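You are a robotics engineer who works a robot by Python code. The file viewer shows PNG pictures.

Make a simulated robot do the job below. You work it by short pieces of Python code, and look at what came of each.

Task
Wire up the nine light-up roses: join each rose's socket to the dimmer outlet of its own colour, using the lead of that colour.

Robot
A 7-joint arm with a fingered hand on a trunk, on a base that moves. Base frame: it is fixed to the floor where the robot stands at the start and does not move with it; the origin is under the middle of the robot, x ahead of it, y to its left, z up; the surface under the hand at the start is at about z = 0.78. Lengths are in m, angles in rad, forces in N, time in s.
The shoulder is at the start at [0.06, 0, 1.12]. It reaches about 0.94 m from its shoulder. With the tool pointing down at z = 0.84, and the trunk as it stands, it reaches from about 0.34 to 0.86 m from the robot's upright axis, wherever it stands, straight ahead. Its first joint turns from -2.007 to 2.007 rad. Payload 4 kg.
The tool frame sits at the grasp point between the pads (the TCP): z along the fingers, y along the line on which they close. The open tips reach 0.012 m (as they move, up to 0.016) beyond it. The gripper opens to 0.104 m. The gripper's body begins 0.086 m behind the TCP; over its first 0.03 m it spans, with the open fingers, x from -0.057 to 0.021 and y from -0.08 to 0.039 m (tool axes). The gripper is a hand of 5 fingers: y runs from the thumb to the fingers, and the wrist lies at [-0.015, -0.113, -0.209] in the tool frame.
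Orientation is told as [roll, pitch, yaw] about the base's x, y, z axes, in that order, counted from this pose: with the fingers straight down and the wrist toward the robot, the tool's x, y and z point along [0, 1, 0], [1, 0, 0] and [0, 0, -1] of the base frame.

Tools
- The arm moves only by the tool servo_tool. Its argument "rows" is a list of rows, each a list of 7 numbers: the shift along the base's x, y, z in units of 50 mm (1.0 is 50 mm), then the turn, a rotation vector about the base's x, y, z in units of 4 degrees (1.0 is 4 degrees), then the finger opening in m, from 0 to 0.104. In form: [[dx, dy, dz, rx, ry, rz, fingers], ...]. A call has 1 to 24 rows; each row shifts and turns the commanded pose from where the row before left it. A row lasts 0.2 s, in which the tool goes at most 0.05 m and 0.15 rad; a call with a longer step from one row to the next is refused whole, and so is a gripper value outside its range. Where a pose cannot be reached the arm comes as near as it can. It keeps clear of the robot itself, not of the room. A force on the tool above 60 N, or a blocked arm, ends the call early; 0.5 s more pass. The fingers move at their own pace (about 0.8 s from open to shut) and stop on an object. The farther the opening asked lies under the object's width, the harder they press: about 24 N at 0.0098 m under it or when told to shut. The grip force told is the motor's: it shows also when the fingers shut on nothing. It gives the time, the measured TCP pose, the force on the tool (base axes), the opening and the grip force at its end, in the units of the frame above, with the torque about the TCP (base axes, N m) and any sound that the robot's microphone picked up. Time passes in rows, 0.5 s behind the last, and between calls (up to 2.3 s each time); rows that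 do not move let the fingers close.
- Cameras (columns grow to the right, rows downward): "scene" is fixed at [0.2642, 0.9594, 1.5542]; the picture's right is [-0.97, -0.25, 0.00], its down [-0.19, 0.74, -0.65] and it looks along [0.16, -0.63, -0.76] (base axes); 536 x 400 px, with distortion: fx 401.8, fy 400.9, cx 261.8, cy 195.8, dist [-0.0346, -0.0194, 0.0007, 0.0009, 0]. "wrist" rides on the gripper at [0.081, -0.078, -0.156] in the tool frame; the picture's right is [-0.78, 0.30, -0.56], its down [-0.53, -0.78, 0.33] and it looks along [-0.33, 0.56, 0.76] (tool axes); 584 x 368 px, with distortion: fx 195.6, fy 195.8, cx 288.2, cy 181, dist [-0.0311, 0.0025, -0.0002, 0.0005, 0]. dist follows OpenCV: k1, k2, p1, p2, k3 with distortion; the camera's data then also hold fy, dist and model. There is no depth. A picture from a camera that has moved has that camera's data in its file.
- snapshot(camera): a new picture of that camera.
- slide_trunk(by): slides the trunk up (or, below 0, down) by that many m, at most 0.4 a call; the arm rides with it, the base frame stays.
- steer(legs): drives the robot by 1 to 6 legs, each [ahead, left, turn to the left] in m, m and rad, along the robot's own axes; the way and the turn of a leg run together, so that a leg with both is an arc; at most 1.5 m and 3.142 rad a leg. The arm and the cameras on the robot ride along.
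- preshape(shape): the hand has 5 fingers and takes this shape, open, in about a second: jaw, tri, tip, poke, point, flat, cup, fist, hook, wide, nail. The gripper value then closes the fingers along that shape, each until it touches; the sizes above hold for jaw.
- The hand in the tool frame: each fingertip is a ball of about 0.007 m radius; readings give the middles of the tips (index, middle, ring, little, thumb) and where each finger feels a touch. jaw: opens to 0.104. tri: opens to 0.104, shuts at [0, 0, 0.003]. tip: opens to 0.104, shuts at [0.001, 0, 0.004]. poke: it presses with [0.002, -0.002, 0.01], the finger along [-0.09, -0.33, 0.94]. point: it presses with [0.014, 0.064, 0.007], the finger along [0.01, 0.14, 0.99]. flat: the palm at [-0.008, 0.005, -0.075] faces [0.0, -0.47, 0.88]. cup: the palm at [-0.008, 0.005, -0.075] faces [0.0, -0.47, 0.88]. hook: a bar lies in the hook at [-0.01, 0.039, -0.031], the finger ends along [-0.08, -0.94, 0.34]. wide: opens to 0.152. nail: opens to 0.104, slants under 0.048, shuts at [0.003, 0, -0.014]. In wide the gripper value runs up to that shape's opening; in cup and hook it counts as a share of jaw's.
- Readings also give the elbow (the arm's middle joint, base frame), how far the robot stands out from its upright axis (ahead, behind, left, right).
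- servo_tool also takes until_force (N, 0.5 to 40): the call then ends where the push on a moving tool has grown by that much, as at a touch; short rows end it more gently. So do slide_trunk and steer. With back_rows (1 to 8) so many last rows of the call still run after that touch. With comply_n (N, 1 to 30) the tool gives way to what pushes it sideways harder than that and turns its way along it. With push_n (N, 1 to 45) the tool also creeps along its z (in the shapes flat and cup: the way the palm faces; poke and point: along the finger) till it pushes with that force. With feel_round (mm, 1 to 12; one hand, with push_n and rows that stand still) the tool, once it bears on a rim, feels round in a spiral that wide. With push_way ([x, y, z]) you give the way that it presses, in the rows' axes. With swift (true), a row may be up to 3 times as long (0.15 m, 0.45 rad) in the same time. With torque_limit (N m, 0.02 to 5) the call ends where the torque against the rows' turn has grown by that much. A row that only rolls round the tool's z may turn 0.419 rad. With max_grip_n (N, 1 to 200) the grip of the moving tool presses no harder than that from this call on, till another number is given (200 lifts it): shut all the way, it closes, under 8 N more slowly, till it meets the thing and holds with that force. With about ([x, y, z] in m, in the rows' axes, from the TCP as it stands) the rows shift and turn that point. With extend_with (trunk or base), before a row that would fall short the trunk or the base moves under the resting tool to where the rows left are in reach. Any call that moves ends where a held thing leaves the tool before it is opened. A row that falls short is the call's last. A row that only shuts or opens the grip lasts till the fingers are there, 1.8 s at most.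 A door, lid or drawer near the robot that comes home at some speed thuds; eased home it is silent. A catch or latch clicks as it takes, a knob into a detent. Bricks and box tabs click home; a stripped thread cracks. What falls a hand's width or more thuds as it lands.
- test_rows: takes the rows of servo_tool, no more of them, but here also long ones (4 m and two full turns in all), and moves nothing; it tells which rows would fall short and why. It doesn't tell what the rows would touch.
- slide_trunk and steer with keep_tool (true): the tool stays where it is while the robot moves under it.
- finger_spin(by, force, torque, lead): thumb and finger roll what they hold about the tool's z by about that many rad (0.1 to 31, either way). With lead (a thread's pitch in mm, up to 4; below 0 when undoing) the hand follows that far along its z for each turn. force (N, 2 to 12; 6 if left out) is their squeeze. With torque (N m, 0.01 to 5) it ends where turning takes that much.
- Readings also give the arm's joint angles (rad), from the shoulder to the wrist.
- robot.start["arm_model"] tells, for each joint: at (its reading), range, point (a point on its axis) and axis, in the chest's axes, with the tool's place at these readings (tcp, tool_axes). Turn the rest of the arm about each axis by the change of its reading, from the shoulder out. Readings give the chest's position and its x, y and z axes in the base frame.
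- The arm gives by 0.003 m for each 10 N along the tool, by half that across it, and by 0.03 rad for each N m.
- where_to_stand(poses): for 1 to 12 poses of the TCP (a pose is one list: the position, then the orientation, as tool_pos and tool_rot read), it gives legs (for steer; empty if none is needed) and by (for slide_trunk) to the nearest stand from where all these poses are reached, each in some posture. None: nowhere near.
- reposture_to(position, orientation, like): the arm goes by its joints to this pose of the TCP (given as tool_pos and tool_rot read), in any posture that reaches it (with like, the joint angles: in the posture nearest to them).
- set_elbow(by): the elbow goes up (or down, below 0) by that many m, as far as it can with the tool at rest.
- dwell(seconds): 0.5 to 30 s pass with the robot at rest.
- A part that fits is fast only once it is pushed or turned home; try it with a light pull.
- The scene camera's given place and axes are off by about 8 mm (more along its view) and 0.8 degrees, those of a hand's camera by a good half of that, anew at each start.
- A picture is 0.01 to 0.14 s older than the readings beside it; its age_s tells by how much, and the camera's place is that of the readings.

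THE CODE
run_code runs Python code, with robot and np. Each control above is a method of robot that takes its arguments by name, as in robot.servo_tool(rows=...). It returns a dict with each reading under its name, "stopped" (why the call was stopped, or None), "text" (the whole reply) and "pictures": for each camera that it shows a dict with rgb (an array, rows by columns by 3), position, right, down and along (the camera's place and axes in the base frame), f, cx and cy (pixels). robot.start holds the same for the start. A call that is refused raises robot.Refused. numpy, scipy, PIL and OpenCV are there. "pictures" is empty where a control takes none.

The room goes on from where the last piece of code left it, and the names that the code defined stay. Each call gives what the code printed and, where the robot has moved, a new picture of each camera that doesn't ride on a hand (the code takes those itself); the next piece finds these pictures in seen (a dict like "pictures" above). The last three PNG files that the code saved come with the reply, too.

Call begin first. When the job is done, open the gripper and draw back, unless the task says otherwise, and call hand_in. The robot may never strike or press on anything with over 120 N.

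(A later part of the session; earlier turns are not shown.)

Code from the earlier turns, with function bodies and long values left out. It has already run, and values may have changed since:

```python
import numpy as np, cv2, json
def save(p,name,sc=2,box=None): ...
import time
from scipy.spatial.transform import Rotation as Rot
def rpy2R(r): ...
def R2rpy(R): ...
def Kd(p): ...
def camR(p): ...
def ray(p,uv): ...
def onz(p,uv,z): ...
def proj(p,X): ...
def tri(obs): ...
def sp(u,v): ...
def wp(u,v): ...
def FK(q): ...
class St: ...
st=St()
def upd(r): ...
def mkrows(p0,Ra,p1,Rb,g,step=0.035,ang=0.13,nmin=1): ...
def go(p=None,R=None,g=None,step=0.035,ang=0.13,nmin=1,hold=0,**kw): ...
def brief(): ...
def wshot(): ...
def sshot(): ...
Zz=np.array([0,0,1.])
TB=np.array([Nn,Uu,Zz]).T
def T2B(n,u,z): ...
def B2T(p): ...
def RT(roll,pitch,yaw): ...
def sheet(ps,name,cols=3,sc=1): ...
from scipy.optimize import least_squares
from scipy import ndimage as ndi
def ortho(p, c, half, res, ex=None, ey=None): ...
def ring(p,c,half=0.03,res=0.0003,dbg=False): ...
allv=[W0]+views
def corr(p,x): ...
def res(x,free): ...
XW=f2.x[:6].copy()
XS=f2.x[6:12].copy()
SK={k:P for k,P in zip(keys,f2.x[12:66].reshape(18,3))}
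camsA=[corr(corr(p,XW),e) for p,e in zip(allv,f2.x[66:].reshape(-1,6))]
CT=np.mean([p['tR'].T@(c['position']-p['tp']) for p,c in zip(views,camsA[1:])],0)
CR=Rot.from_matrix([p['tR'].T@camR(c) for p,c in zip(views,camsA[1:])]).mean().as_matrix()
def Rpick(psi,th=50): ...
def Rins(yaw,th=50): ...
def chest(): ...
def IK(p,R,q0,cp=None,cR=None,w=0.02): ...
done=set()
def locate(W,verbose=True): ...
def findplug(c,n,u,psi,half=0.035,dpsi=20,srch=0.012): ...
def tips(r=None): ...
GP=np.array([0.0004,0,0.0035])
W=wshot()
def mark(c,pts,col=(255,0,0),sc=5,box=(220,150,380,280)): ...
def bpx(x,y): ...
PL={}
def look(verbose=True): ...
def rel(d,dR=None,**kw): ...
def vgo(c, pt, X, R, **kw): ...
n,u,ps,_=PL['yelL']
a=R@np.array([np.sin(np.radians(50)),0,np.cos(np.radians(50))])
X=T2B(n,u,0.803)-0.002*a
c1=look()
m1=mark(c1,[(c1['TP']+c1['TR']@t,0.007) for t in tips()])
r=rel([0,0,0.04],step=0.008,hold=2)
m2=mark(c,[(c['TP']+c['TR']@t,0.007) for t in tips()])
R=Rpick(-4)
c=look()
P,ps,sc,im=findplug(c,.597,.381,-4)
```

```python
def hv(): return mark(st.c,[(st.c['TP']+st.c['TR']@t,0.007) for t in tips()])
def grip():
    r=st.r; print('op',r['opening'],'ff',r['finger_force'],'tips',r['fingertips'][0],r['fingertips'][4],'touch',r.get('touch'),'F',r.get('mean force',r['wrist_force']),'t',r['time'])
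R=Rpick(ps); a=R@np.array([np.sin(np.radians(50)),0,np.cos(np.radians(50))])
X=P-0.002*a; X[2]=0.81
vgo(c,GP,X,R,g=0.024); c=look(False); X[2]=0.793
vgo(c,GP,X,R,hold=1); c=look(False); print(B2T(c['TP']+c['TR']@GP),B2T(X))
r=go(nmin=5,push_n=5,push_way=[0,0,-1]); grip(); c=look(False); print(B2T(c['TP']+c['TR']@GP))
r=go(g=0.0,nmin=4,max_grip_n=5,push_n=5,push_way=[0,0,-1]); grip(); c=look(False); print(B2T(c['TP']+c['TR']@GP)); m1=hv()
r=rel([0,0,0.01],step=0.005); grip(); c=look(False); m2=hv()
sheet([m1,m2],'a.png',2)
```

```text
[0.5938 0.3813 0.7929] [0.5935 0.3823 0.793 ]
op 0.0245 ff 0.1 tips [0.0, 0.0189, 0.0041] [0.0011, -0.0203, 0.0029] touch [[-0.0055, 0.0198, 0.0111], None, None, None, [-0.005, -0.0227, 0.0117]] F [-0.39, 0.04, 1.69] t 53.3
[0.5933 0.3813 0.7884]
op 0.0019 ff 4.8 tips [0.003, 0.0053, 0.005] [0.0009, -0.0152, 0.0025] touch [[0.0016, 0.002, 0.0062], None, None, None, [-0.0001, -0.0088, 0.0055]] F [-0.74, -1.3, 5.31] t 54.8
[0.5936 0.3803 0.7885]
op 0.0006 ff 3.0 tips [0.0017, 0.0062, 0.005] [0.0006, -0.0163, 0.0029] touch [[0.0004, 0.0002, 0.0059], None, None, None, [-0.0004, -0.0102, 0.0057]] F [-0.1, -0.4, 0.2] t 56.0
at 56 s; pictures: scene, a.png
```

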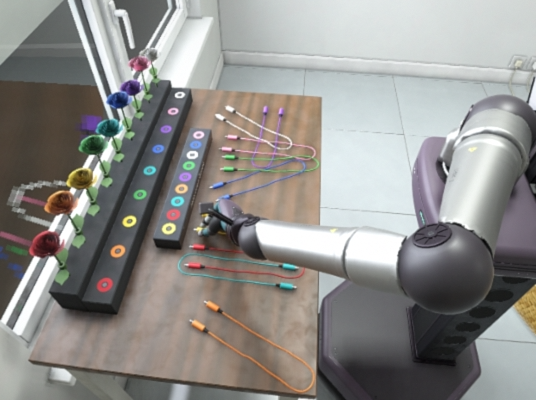

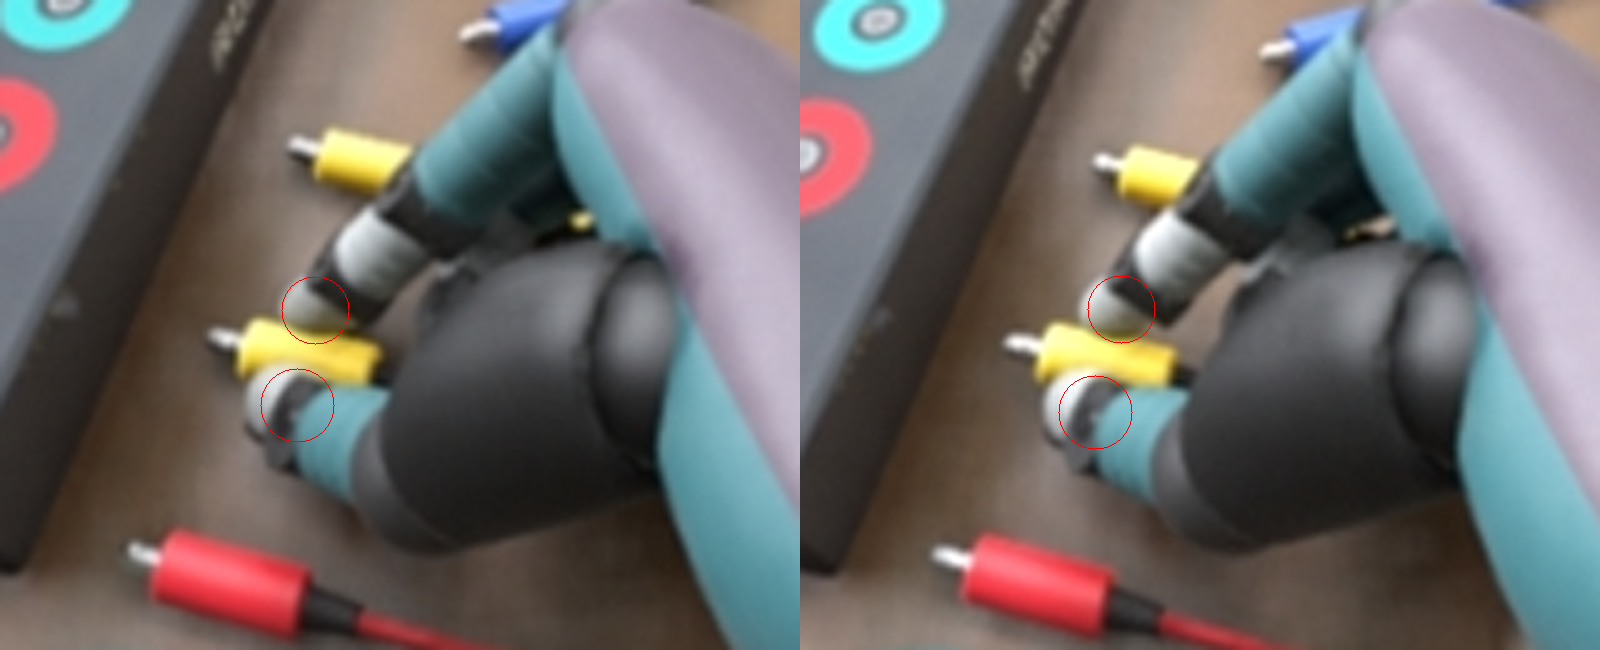

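```python
r=rel([0,0,0.008],step=0.004); grip(); c=look(False); m1=hv()
upd(robot.dwell(seconds=6)); grip(); c=look(False); m2=hv()
sheet([m1,m2],'a.png',2)
```

```text
op 0.0012 ff 3.2 tips [0.0017, 0.0062, 0.005] [0.0006, -0.0163, 0.0029] touch [[0.0001, 0.0013, 0.0059], None, None, None, [0.0001, -0.0106, 0.0054]] F [0.1, -0.2, 0.7] t 57.0
op 0.0011 ff 3.0 tips [0.0017, 0.0062, 0.005] [0.0012, -0.0152, 0.0031] touch [[-0.0002, 0.0014, 0.0062], None, None, None, [0.0005, -0.0096, 0.0047]] F [0.04, 0.05, -0.06] t 63.0
at 63 s; pictures: scene, a.png
```

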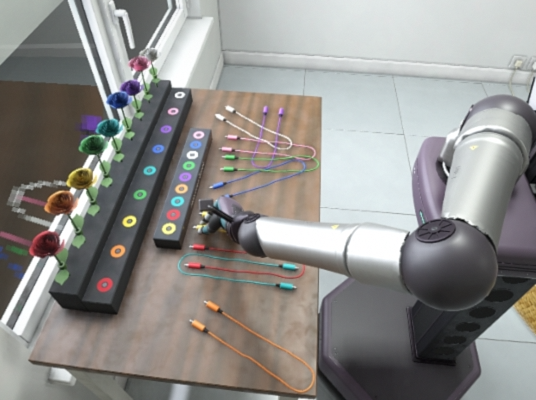

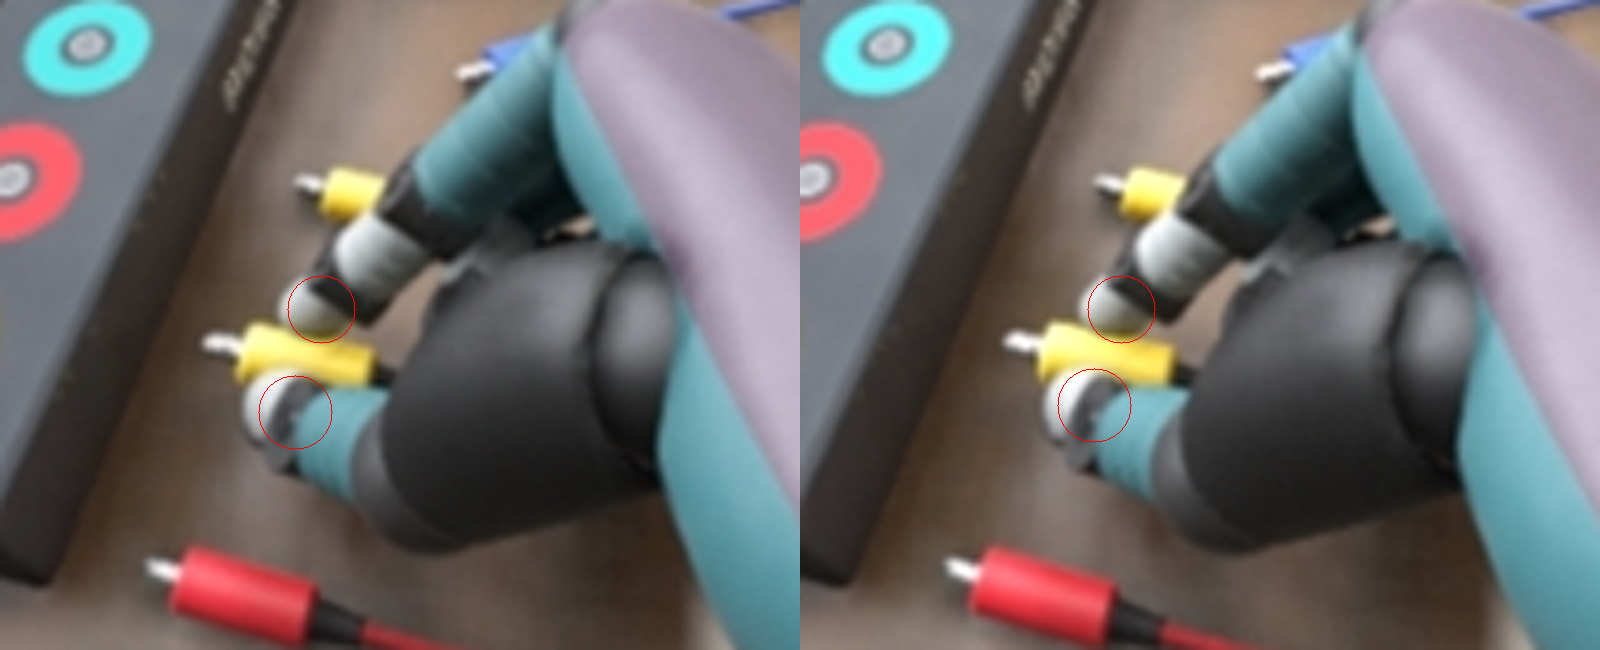

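```python
def roll(p1,R1,sign=1,ang=0.12,step=0.02,frac=1.0):
    rv=Rot.from_matrix(R1@st.R.T).as_rotvec(); an=np.linalg.norm(rv)
    if an>2.2 and sign*(rv@st.R[:,2])<0: rv=rv/an*(an-2*np.pi)
    rv=rv*frac; d=(p1-st.p)*frac; n=int(max(np.ceil(np.linalg.norm(rv)/ang),np.ceil(np.linalg.norm(d)/step),1))
    rows=[list(map(float,np.r_[d/n/0.05,rv/n/np.radians(4),st.g]))]*n
    for i in range(0,n,24):
        r=upd(robot.servo_tool(rows=rows[i:i+24]))
        if r.get('stopped'): break
    return r
go(T2B(.58,.385,.87),step=0.01); grip(); c=look(False); w1=c; s1=sshot()
roll(T2B(.60,.40,.90),Rins(90),frac=0.5); brief(); grip(); c=look(False); w2=c; s2=sshot()
roll(T2B(.60,.40,.90),Rins(90)); brief(); grip(); c=look(False); w3=c; s3=sshot()
sheet([w1,w2,w3],'a.png',2,1.5); sheet([s['rgb'][120:300,130:340] for s in (s1,s2,s3)],'b.png',3,3); save(hv(),'c.png',1)
```

```text
op 0.0012 ff 3.3 tips [0.0017, 0.0062, 0.005] [0.0012, -0.0152, 0.0031] touch [[-0.0001, 0.0019, 0.0065], None, None, None, [-0.0001, -0.01, 0.005]] F [-0.1, 0.5, 0.6] t 64.9
p [0.5267 0.4714 0.8839] rpy [  -4.8   44.4 -172.7] F [-0.1, 0.2, -0.8] op 0.0012 2.9 q [-0.466, 0.815, -0.529, 1.695, 0.709, 0.689, 2.662] base [-0.0499, 0.3494, 0.146] chz 1.1221
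op 0.0012 ff 2.9 tips [0.0018, 0.0073, 0.0053] [0.0012, -0.0152, 0.0031] touch [[-0.0001, 0.0019, 0.0053], None, None, None, [-0.0003, -0.0091, 0.0059]] F [-0.1, 0.2, -0.8] t 68.7
p [0.5388 0.4806 0.8998] rpy [-50.1   0.1  97.9] F [0.5, 0.2, 0.4] op 0.0012 3.2 q [0.096, 0.799, -0.087, 1.922, 1.937, 0.878, 2.525] base [-0.0499, 0.3494, 0.146] chz 1.1209
op 0.0012 ff 3.2 tips [0.0018, 0.0073, 0.0053] [0.0015, -0.0143, 0.0033] touch [[-0.0005, 0.0019, 0.0065], None, None, None, [-0.0005, -0.0086, 0.005]] F [0.5, 0.2, 0.4] t 72.2
at 72 s; pictures: scene, a.png, b.png, c.png
```

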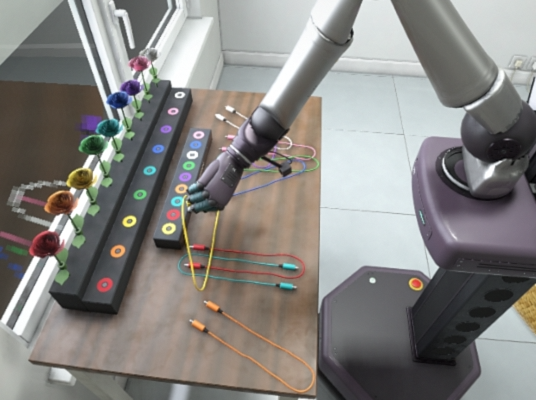

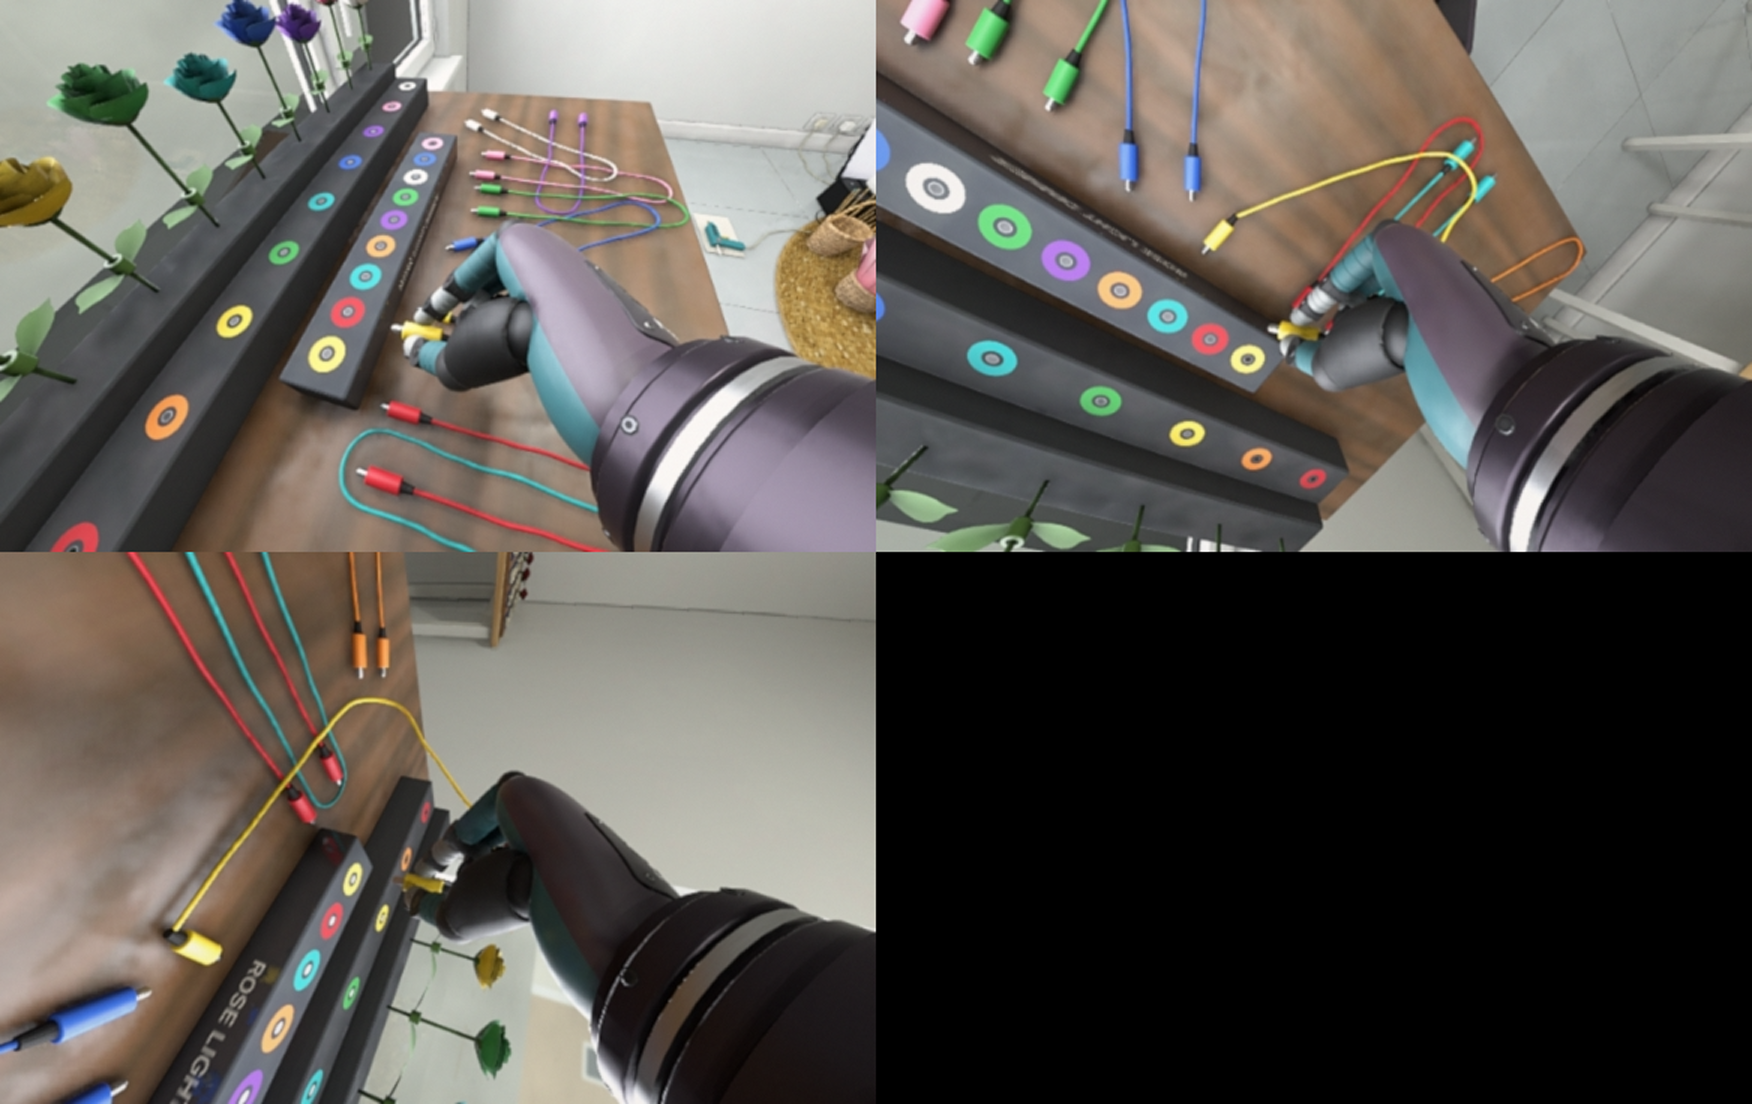

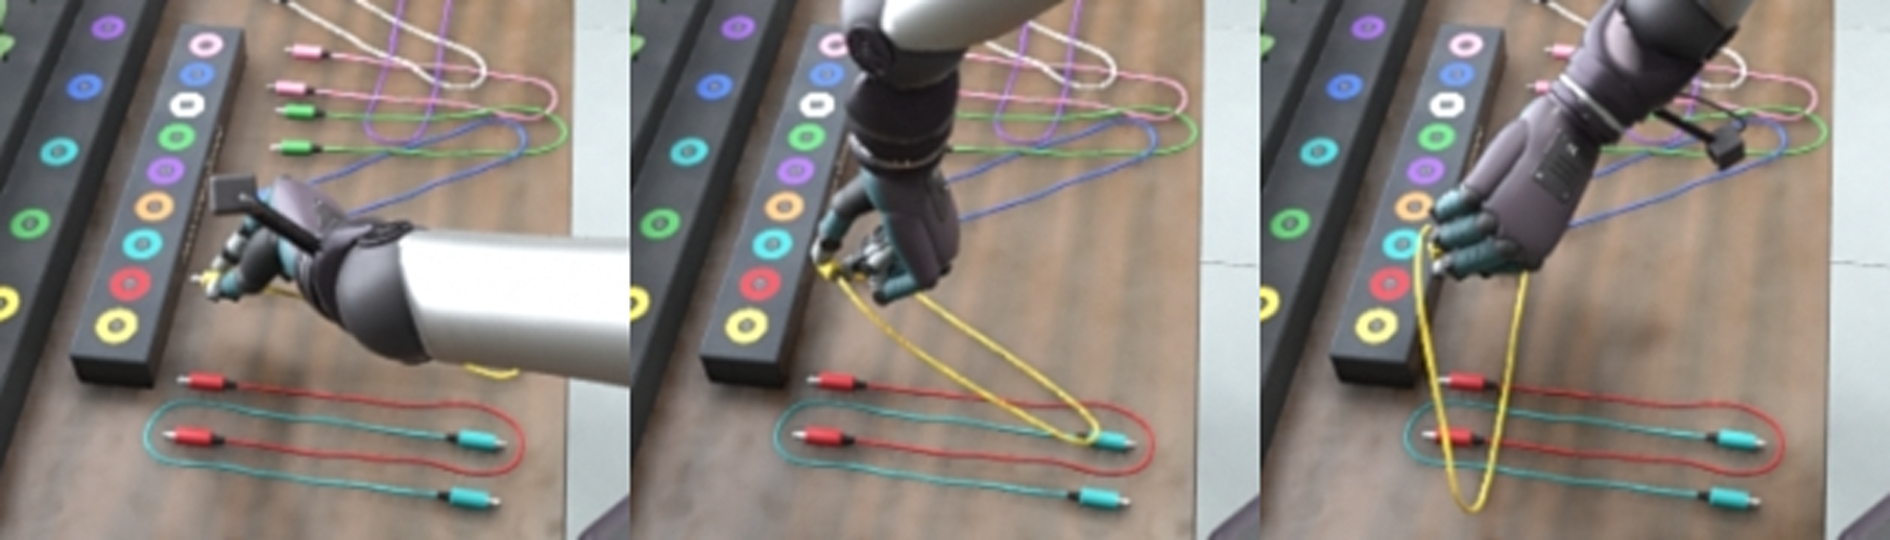

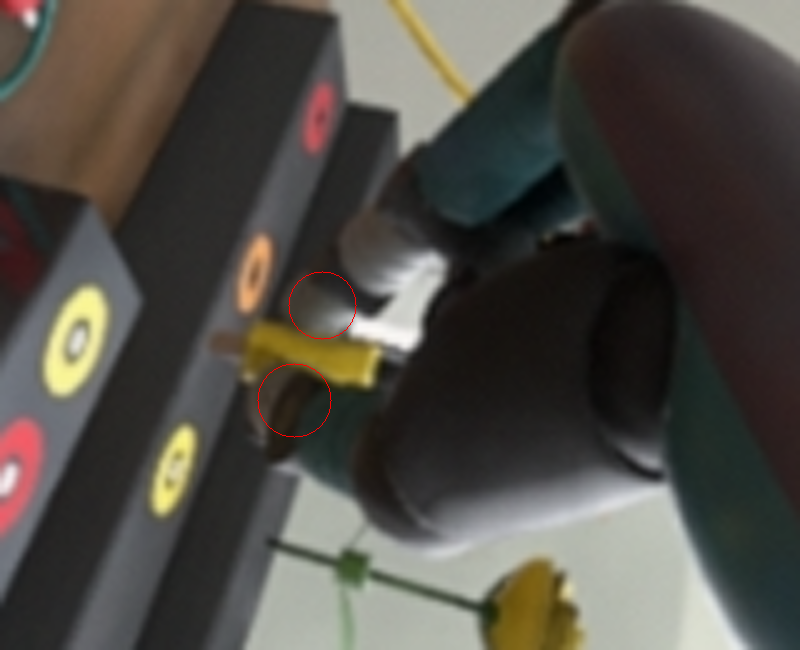

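```python
TC=dict(position=CT,right=CR[:,0],down=CR[:,1],along=CR[:,2],f=W['f'],fy=W['fy'],cx=W['cx'],cy=W['cy'],dist=W['dist'])
def mpx(x,y): return ((x+.5)/5-.5+220,(y+.5)/5-.5+150)
dn=np.array([-np.cos(np.radians(50)),0,np.sin(np.radians(50))]); pa=np.array([np.sin(np.radians(50)),0,np.cos(np.radians(50))])
def onplane(uv,P0,nrm):
    v=ray(TC,uv)[0]; return CT+v*((P0-CT)@nrm)/(v@nrm)
for pts in ([(210,337),(243,345),(378,373)],[(212,343),(247,350),(378,370)]):
    Q=np.array([onplane(mpx(*q),GP+0.0025*dn,dn) for q in pts]); print(Q,(Q-GP)@pa)
PB,PP=0.0135,0.0225
def circ(C,ax,r,n=24):
    e1=np.cross(ax,[0,1,0.01]);e1/=np.linalg.norm(e1);e2=np.cross(ax,e1);t=np.linspace(0,2*np.pi,n,endpoint=False)[:,None]
    return C+r*(np.cos(t)*e1+np.sin(t)*e2)
def plugpolys(cam,C,ax):
    b=proj(cam,np.r_[circ(C+PB*ax,ax,.006),circ(C-PB*ax,ax,.006)]); p=proj(cam,np.r_[circ(C+PB*ax,ax,.002),circ(C+(PP-.001)*ax,ax,.002),circ(C+PP*ax,ax,.001)])
    return [cv2.convexHull(q.astype(np.float32))[:,0] for q in (b,p)]
def zoom(c,C=None,ax=None,sock=None,box=(240,195,310,245),sc=10,gam=0.7):
    im=cv2.resize(np.ascontiguousarray(c['rgb'][box[1]:box[3],box[0]:box[2]]),None,fx=sc,fy=sc,interpolation=cv2.INTER_CUBIC)
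    im=(255*(im/255.)**gam).astype(np.uint8)
    T=lambda uv:(((uv-np.array(box[:2])+.5)*sc-.5)*16).round().astype(np.int32)
    if C is not None:
        for q in plugpolys(TC,C,ax): cv2.polylines(im,[T(q)],True,(255,0,255),1,cv2.LINE_AA,4)
    if sock is not None:
        for rr in (0.0025,0.0148): cv2.polylines(im,[T(proj(c,circ(SK[sock],Zz,rr)))],True,(0,255,255),1,cv2.LINE_AA,4)
    return im
tip=Q[0]; ax=Q[0]-Q[2]; ax/=np.linalg.norm(ax); print(ax,pa); C=tip-PP*ax
sheet([zoom(w1,C,ax),zoom(w3,C,ax)],'a.png',2)
```

```text
[[ 0.0161 -0.0049  0.02  ]
 [ 0.0106 -0.0047  0.0153]
 [-0.011  -0.0032 -0.0028]] [ 0.0226  0.0154 -0.0128]
[[ 0.0154 -0.006   0.0194]
 [ 0.0097 -0.0055  0.0146]
 [-0.0109 -0.0026 -0.0027]] [ 0.0217  0.0142 -0.0126]
[ 0.7621 -0.1008  0.6395] [0.766  0.     0.6428]
at 72 s; pictures: a.png
```

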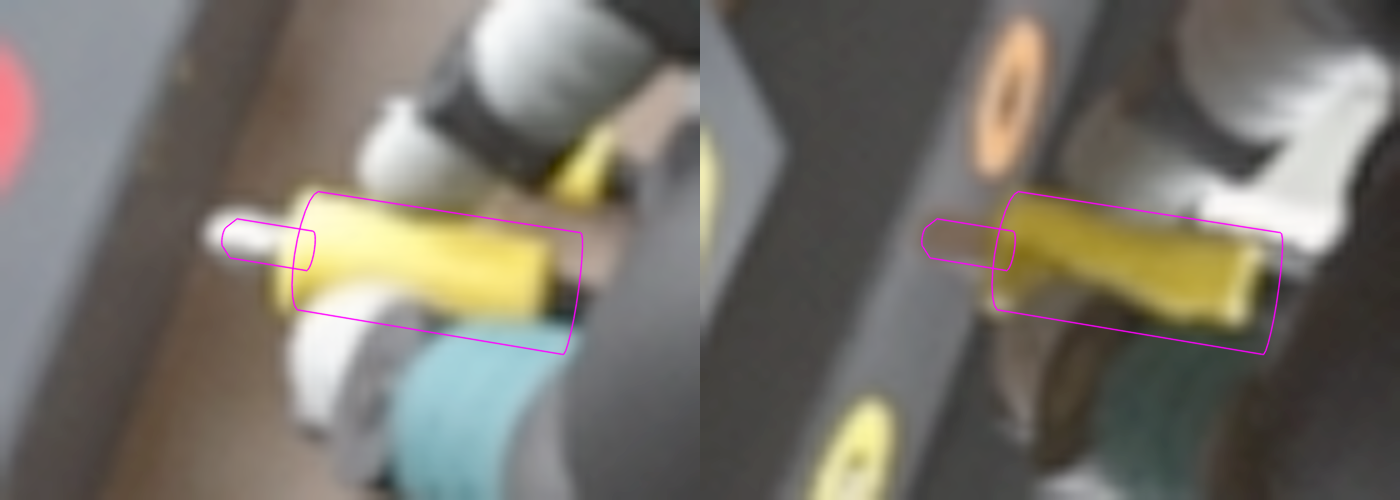

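```python
def Rfor(ax,yaw):
    # tool orientation with the plug axis straight down and the hand leaning toward the yaw's side
    R=Rins(yaw); v=R@ax; w=np.cross(v,-Zz); s=np.linalg.norm(w)
    return Rot.from_rotvec(w/max(s,1e-9)*np.arcsin(s)).as_matrix()@R
st.ax=np.array([0.762,-0.1,0.64]); st.ax/=np.linalg.norm(st.ax); st.tip=np.array([0.0163,-0.0059,0.0202])
def tipw(c): return c['TP']+c['TR']@st.tip
R=Rfor(st.ax,90); k='Dyellow'
go(SK[k]+[0,0,0.03]-R@st.tip,R,step=0.015); c=look(); print(B2T(tipw(c)-SK[k])*1000)
vgo(c,st.tip,SK[k]+[0,0,0.006],R,step=0.008,hold=1); c=look(); print(B2T(tipw(c)-SK[k])*1000); grip(); brief()
save(zoom(c,st.tip-PP*st.ax,st.ax,k),'a.png',1); save(c,'w.png',2)
```

```text
loc 5 [-0.7 -0.9 -1.7 -1.4 -1.8 -0.4] rms 0.111
[-0.0752  0.2243 30.099 ]
loc 3 [-0.6 -1.2 -2.6  1.1 -1.9 -1.4] rms 0.144
[-1.7047  2.2816  5.2456]
op 0.0012 ff 2.9 tips [0.0018, 0.0073, 0.0053] [0.0015, -0.0143, 0.0033] touch [[0.0, 0.0023, 0.0062], None, None, None, [-0.0001, -0.0091, 0.0046]] F [-0.4, 0.5, -0.9] t 75.2
p [0.5947 0.5035 0.849 ] rpy [-49.8  -6.   98.6] F [-0.4, 0.5, -0.9] op 0.0012 2.9 q [0.12, 1.044, -0.04, 1.651, 1.927, 0.927, 2.609] base [-0.0499, 0.3494, 0.146] chz 1.1233
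at 75 s; pictures: scene, a.png, w.png
```

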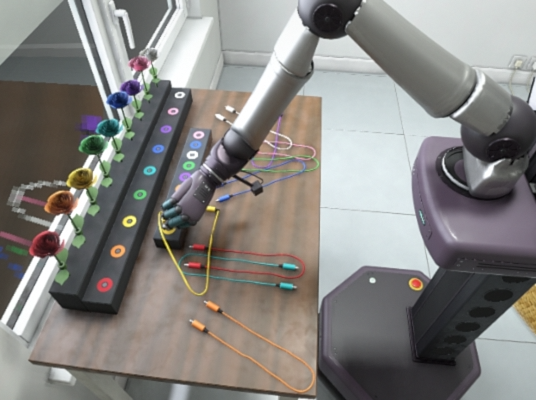

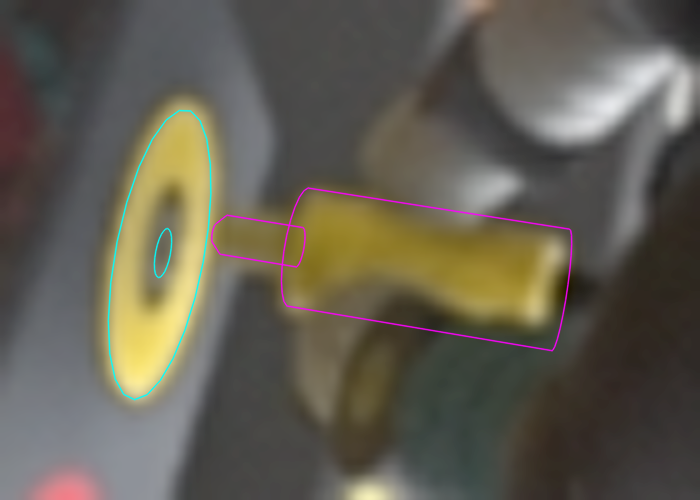

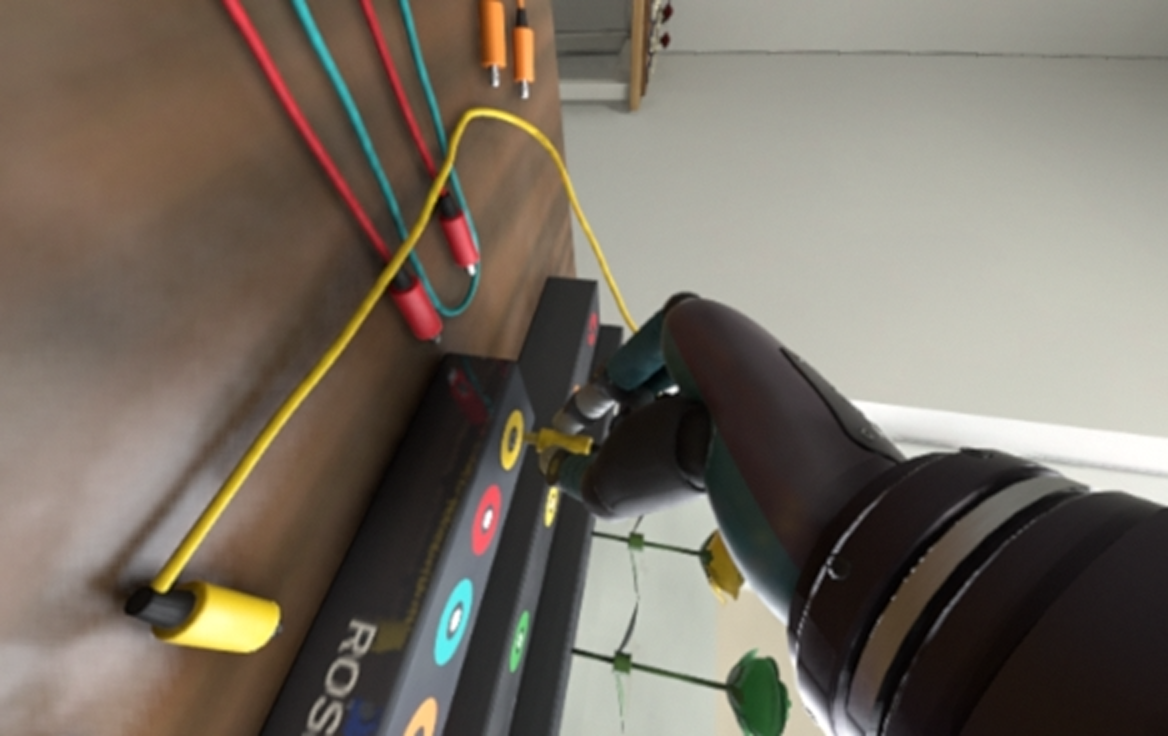

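```python
from matplotlib.path import Path as _P
```

```text
Traceback (most recent call last):
  File "code18", line 2, in <module>
    from matplotlib.path import Path as _P
ModuleNotFoundError: No module named 'matplotlib'
at 75 s; pictures: none, as the robot has not moved
```

```python
def ring2(c,P,srch=4):
    o=proj(c,circ(P,Zz,0.0149,48)); i_=proj(c,circ(P,Zz,0.0058,32)); big=proj(c,circ(P,Zz,0.019,48))
    x0,y0=np.floor(o.min(0)-srch-4).astype(int); x1,y1=np.ceil(o.max(0)+srch+5).astype(int)
    H,Wd=c['rgb'].shape[:2]
    if x0<0 or y0<0 or x1>Wd or y1>H: return None
    S=8; sh=((y1-y0)*S,(x1-x0)*S); T=lambda uv:(((uv-[x0,y0]+.5)*S-.5)*16).round().astype(np.int32)
    m=np.zeros(sh,np.uint8); cv2.fillPoly(m,[T(o)],255,cv2.LINE_AA,4); cv2.fillPoly(m,[T(i_)],0,cv2.LINE_AA,4)
    m=cv2.GaussianBlur(m.astype(np.float32)/255,(0,0),S*0.8)
    w=np.zeros(sh,np.uint8); cv2.fillPoly(w,[T(o)],1,cv2.LINE_8,4); w=cv2.dilate(w,cv2.getStructuringElement(cv2.MORPH_ELLIPSE,(S*5+1,S*5+1))); cv2.fillPoly(w,[T(proj(c,circ(P,Zz,0.0075,32)))],0,cv2.LINE_8,4)
    I=c['rgb'][y0:y1,x0:x1].astype(np.float32); yy,xx=np.mgrid[0:y1-y0,0:x1-x0].astype(float)
    def samp(a,d,order=1): return ndi.map_coordinates(a,[(yy-d[1]+.5)*S-.5,(xx-d[0]+.5)*S-.5],order=order,mode='nearest')
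    V=I.max(2); best=None
    for dy in range(-srch,srch+1):
        for dx in range(-srch,srch+1):
            k=samp(w,(dx,dy),0)>0; s_=np.corrcoef(samp(m,(dx,dy))[k],V[k])[0,1]
            if best is None or s_>best[0]: best=(s_,dx,dy)
    k=samp(w,best[1:],0)>0; xs=(xx[k]-xx[k].mean())/10; ys=(yy[k]-yy[k].mean())/10; Y=I[k]
    def f(d):
        t=samp(m,d)[k]; B=np.c_[t,t*xs,t*ys,1-t,(1-t)*xs,(1-t)*ys]; co=np.linalg.lstsq(B,Y,rcond=None)[0]; f.con=np.linalg.norm(co[0]-co[3]); return (B@co-Y).ravel()
    s=least_squares(f,np.array(best[1:],float)+0.013,diff_step=None,x_scale=1,loss='soft_l1',f_scale=8,jac=lambda d:np.array([(f(d+e)-f(d-e))/0.2 for e in np.eye(2)*.1]).T)
    rms=np.sqrt(np.mean(f(s.x)**2)*3)/f.con
    return dict(uv=proj(c,P)[0]+s.x,d=s.x,sc=best[0],rms=rms,con=f.con)
def locate(W,verbose=True):
    c0=corr(W,XW); c=c0; ob=[]
    for k,P in SK.items():
        if k in done: continue
        d=P-c['position']; dist=np.linalg.norm(d)
        if d@c['along']<0.45*dist or dist>0.42 or -d[2]/dist<0.13: continue
        r_=ring2(c,P)
        if r_ and r_['sc']>0.8 and r_['rms']<0.085 and r_['con']>50: ob.append((k,r_['uv'],r_))
    c['ob']=ob
    if ob:
        P=np.array([SK[o[0]] for o in ob]); U=np.array([o[1] for o in ob])
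        f=least_squares(lambda e:np.r_[((proj(corr(c0,e),P)-U)/0.12).ravel(),e[:3]/0.0012,e[3:]/0.002],np.zeros(6),loss='soft_l1')
        c=corr(c0,f.x); c['res']=f.fun[:-6].reshape(-1,2)*.12
        if verbose: print('loc',len(ob),(f.x*1000).round(1),'rms',np.sqrt(np.mean(c['res']**2)).round(2))
    c['TR']=camR(c)@CR.T; c['TP']=c['position']-c['TR']@CT; c['nring']=len(ob); c['raw']=W
    return c
W=wshot(); t0=time.time(); c=locate(W); print(time.time()-t0,B2T(tipw(c)-SK[k])*1000, B2T(st.p+st.R@st.tip-SK[k])*1000)
c0=corr(W,XW); print(B2T(c0['position']+camR(c0)@CR.T@(st.tip-CT)-SK[k])*1000)
for kk in ['Dyellow','Dred','Dteal','Dorange','Ryellow','Rgreen','Rteal','Rred']: print(kk,ring2(c0,SK[kk]))
for v in (3,4,8):
    cc=locate(allv[v]); print((cc['position']-camsA[v]['position'])*1000)
```

```text
loc 2 [-0.9 -0.6 -1.5  0.2 -0.8 -0.2] rms 0.04
0.5844385623931885 [-0.3917  2.2815  4.9683] [-0.4344  2.8595  4.9519]
[1.2934 2.882  5.824 ]
Dyellow {'uv': array([255.838, 219.312]), 'd': array([1.3366, 0.3534]), 'sc': np.float64(0.8946480697994463), 'rms': np.float64(0.09316770162792909), 'con': np.float64(183.60087065947903)}
Dred {'uv': array([243.23  , 259.0765]), 'd': array([1.5908, 0.0657]), 'sc': np.float64(0.9667993403401948), 'rms': np.float64(0.07465380110260034), 'con': np.float64(117.51143263357363)}
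Dteal {'uv': array([227.0828, 309.5836]), 'd': array([ 1.8801, -0.5252]), 'sc': np.float64(0.9912425610249067), 'rms': np.float64(0.05538644289210427), 'con': np.float64(160.30937782285)}
Dorange None
Ryellow {'uv': array([275.4012, 252.3762]), 'd': array([0.8625, 1.2443]), 'sc': np.float64(0.885308094798127), 'rms': np.float64(0.1395428108444715), 'con': np.float64(291.78181834075815)}
Rgreen {'uv': array([259.3522, 319.7384]), 'd': array([ 0.9674, -0.3022]), 'sc': np.float64(0.9635353102167855), 'rms': np.float64(0.11261986945878924), 'con': np.float64(141.53593506704257)}
Rteal None
Rred {'uv': array([295.7592, 164.4477]), 'd': array([1.0008, 0.5268]), 'sc': np.float64(0.8713892688269004), 'rms': np.float64(0.16236797183487617), 'con': np.float64(154.07849175443266)}
loc 11 [-0.4  0.6  0.1 -1.7 -1.9 -0. ] rms 0.07
[ 0.1519 -0.0926  0.0294]
loc 10 [ 0.1 -1.6 -0.2 -0.5 -1.2 -0.6] rms 0.07
[0.4004 0.1263 0.2211]
loc 10 [-0.6 -0.6  0.3 -0.3  3.2  0.2] rms 0.05
[ 0.5815  0.1446 -0.3744]
at 75 s; pictures: none, as the robot has not moved
```

```python
def est(c,k):
    return B2T(tipw(c)-SK[k])*1000
for it in range(2):
    d=SK[k]+[0,0,0.003]-tipw(c); print('cmd',B2T(d)*1000)
    rel(d,hold=1); c=look(); print(est(c,k),B2T(st.p+st.R@st.tip-SK[k])*1000,np.degrees(B2T(c['TR']@st.ax)))
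save(zoom(c,st.tip-PP*st.ax,st.ax,k),'a.png',1)
```

```text
cmd [ 0.3917 -2.2815 -1.9683]
loc 2 [-1.4 -0.7 -0.4  0.2 -0.5  0.3] rms 0.01
[ 0.0903 -0.4004  3.1346] [ 0.0851 -0.5493  3.5519] [ -0.0929   0.1982 -57.2966]
cmd [-0.0903  0.4004 -0.1346]
loc 2 [-1.6 -0.5 -0.4  0.2 -0.6  0.1] rms 0.02
[ 0.0718 -0.4828  2.9101] [-0.0139 -0.535   3.4519] [ -0.0989   0.1882 -57.2959]
at 76 s; pictures: scene, a.png
```

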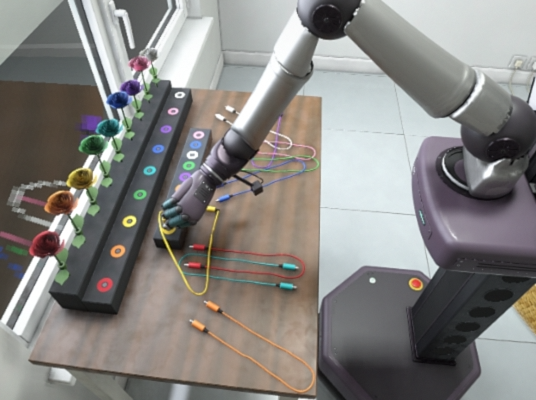

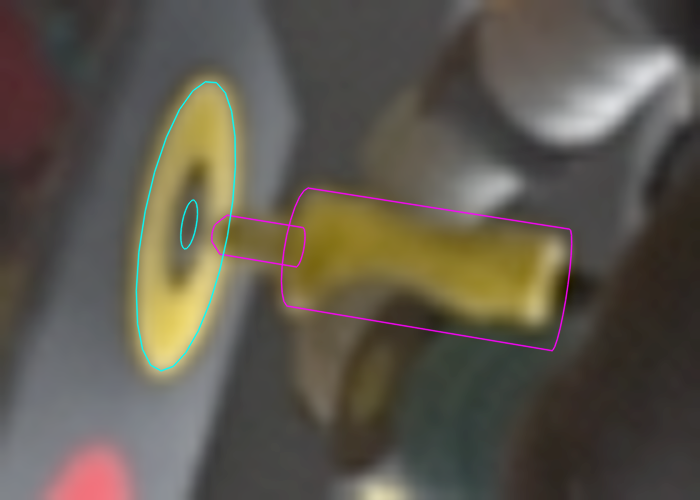

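```python
r=rel([0,0,-0.013],step=0.001,until_force=2.5); print(r['text']); c=look(); print(est(c,k),B2T(st.p+st.R@st.tip-SK[k])*1000)
save(zoom(c,st.tip-PP*st.ax,st.ax,k),'a.png',1)
```

```text
STOPPED: stopped in row 9: the force on the tool changed by as much as was asked; the commanded pose now lies on the row's line, as far along as the tool got
time: 78.7
tool_pos: [0.5935, 0.5005, 0.8414]
tool_rot: [-0.868, -0.105, 1.72]
wrist_force: [-0.5, 0.3, 0.7]
torque: [0.02, -0.02, 0.03]
opening: 0.0
finger_force: 3.2
shape: tip
fingertips: [[0.0017, 0.0021, 0.0037], [-0.0083, -0.0029, -0.0539], [-0.0249, -0.0062, -0.0623], [-0.0358, -0.007, -0.0673], [0.0018, -0.0099, 0.0021]]
joint angles: [0.127, 1.059, -0.038, 1.646, 1.929, 0.93, 2.597]
elbow: [0.3142, 0.3594, 1.2944]
joints allow a turn about the tool's z of: [2.094, -3.665]
trunk travel left (down, up): [-0.703, 0.287]
robot x, y, heading: [-0.0499, 0.3494, 0.146]
stands out: [0.673, 0.276, 0.276, 0.276]
chest position: [-0.0474, 0.3485, 1.1232]
chest axes: [[0.9897, 0.1429, -0.0019], [-0.143, 0.9897, -0.0005], [0.0018, 0.0008, 1.0]]
stopped in row 9: the force on the tool changed by as much as was asked; the commanded pose now lies on the row's line, as far along as the tool got
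loc 2 [-0.8 -1.5 -0.6  0.4 -0.5  0.1] rms 0.03
[-1.5915 -0.052  -1.8211] [-2.104   0.0829 -2.6611]
at 79 s; pictures: scene, a.png
```

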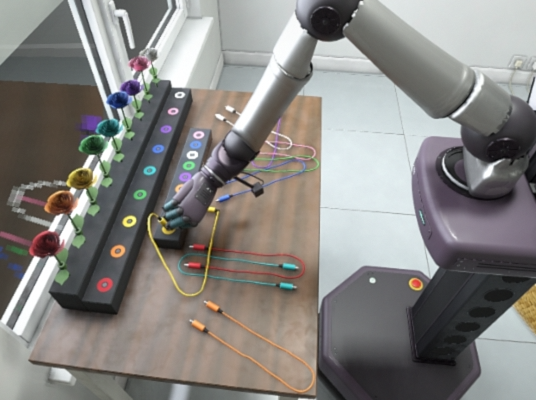

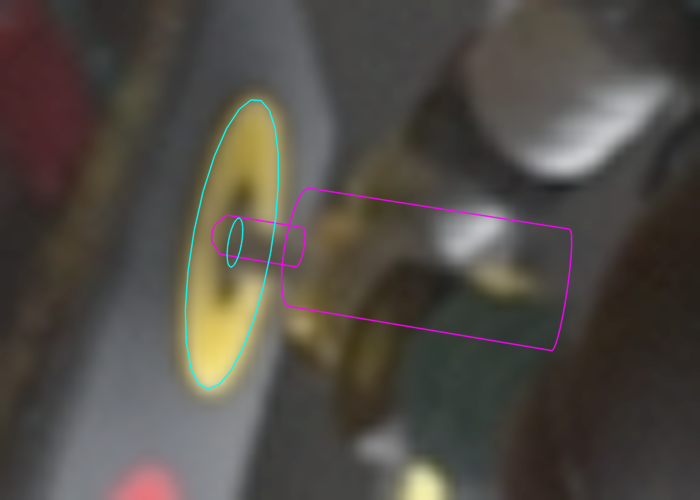

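```python
s_=sshot(); save(s_,'a.png',8,(135,190,225,260)); save(zoom(c,box=(220,170,340,270),sc=7,gam=0.55),'b.png',1)
```

```text
at 80 s; pictures: a.png, b.png
```

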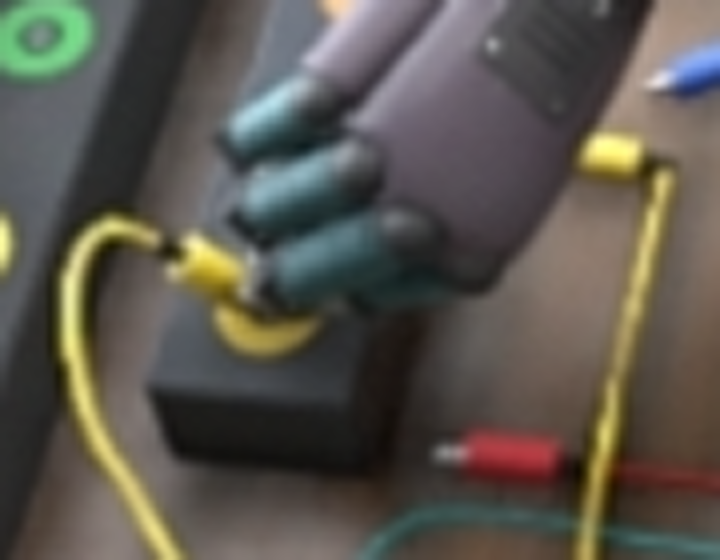

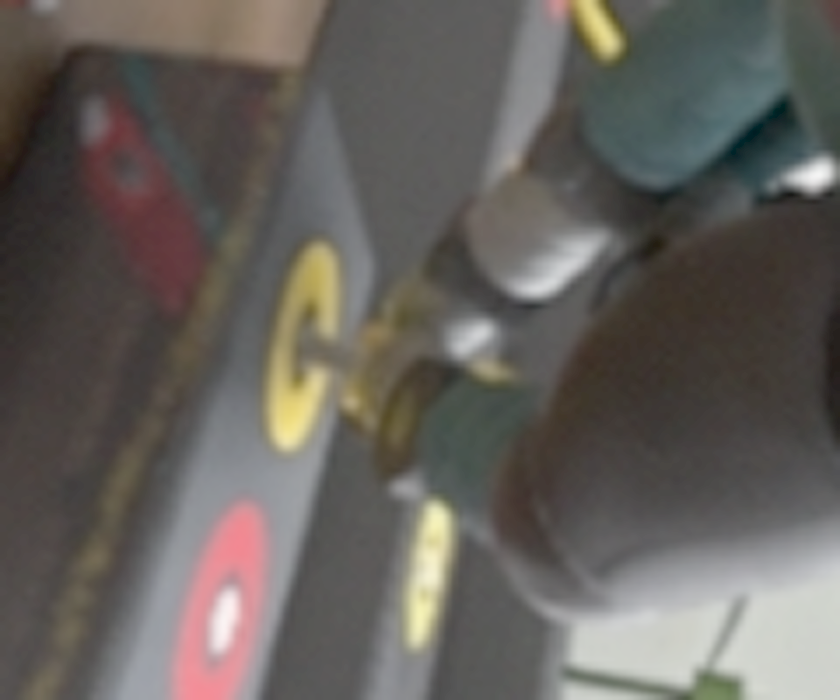

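```python
go(g=0.026,nmin=3); 
go(SK[k]+TB@np.array([-0.012,0,0.035])-Rins(90,25)@GP,Rins(90,25),step=0.005,ang=0.06,hold=1); c=look(); brief()
s_=corr(sshot(),XS); save(s_,'a.png',8,(135,190,225,260)); save(zoom(c,box=(220,170,340,270),sc=7,gam=0.7),'b.png',1)
```

```text
loc 3 [-1.9 -1.   0.1  2.7 -0.7 -0.1] rms 0.03
p [0.5914 0.4982 0.8486] rpy [-37.9  -2.6  97.9] F [0.2, -1.0, -0.3] op 0.0271 0.1 q [0.152, 0.993, 0.024, 1.581, 1.587, 0.742, 3.0] base [-0.0499, 0.3494, 0.146] chz 1.1237
at 83 s; pictures: scene, a.png, b.png
```

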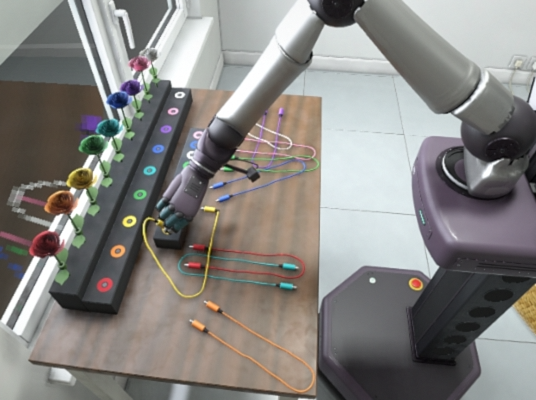

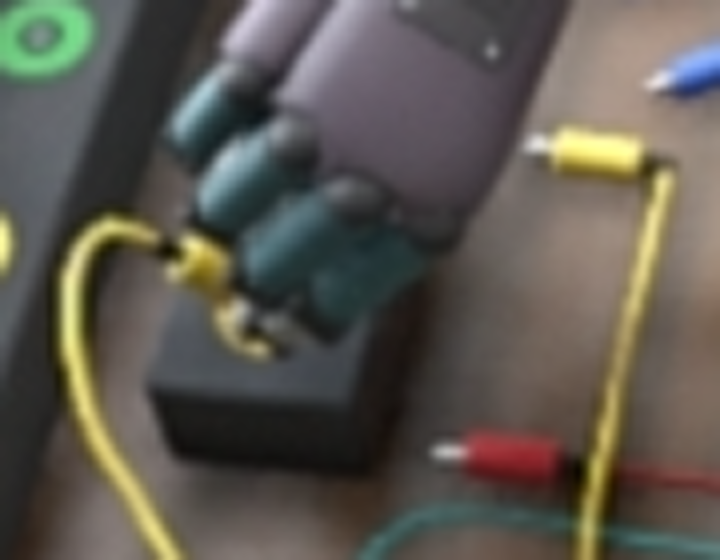

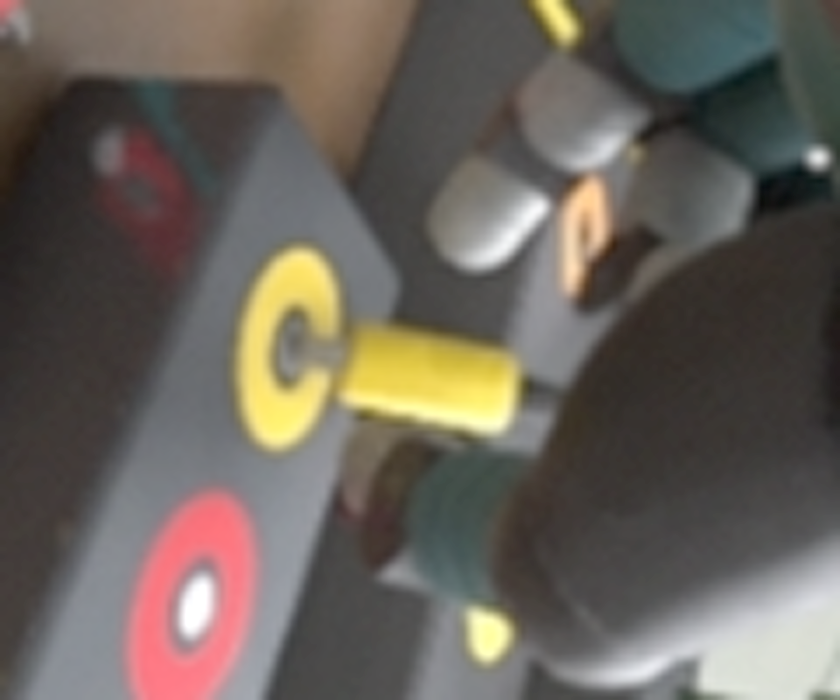

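```python
def px(x,y,sc,box): return ((x+.5)/sc-.5+box[0],(y+.5)/sc-.5+box[1])
rear=tri([(s_,px(183,255,8,(135,190))),(c,px(516,392,7,(220,170)))]); print(B2T(rear-SK[k])*1000)
mid=tri([(s_,px(213,271,8,(135,190))),(c,px(432,379,7,(220,170)))]); print(B2T(mid-SK[k])*1000)
print(B2T(onz(c,[px(300,352,7,(220,170))],SK[k][2])[0]-SK[k])*1000, B2T(c['TP']+c['TR']@GP-SK[k])*1000)
print(np.linalg.norm(rear-SK[k]))
```

```text
[17.8262  5.7827 30.5629]
[12.0238  2.9844 19.2235]
[2.9939 0.9107 0.    ] [-7.5494  1.9357 28.3246]
0.03585112142637351
at 83 s; pictures: none, as the robot has not moved
```

```python
GP2=np.array([0.001,-0.001,0.0046])
tip0=SK[k]+TB@np.array([0.0015,0,-0.0005]); axw=(tip0-rear)/np.linalg.norm(tip0-rear)
X=rear+0.012*axw; print(B2T(X-SK[k]))
R=Rins(90,42)
vgo(c,GP2,X+TB@np.array([-0.008,0,0.004]),R,step=0.004,ang=0.04,hold=1); c=look()
vgo(c,GP2,X,R,step=0.003,hold=1); c=look(); print(B2T(c['TP']+c['TR']@GP2-X)*1000); brief()
m1=zoom(c,box=(230,180,330,260),sc=7)
go(g=0.0,nmin=3,max_grip_n=6); grip(); c=look(); m2=zoom(c,box=(230,180,330,260),sc=7)
sheet([m1,m2],'b.png',2); s_=corr(sshot(),XS); save(s_,'a.png',8,(135,190,225,260))
```

```text
[0.0123 0.0038 0.0201]
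loc 3 [ 0.  -1.3 -0.5  1.  -0.5  0.2] rms 0.04
loc 2 [-0.6 -1.5 -0.2  0.   0.2  0. ] rms 0.02
[ 0.5265 -1.1271  0.1018]
p [0.6096 0.503  0.8427] rpy [-41.9   0.1  98. ] F [0.2, 0.3, -0.5] op 0.0271 0.1 q [0.145, 1.028, 0.045, 1.548, 1.662, 0.695, 2.876] base [-0.0499, 0.3494, 0.146] chz 1.1237
op 0.0082 ff 5.8 tips [0.0009, 0.0105, 0.0045] [-0.0001, -0.0109, 0.0028] touch [[0.0004, 0.0059, 0.0037], None, None, None, [0.0011, -0.0074, 0.0025]] F [-0.04, -0.05, 0.18] t 86.9
loc 2 [-0.4 -1.7 -0.5  0.4 -0.3  0.1] rms 0.02
at 87 s; pictures: scene, b.png, a.png
```

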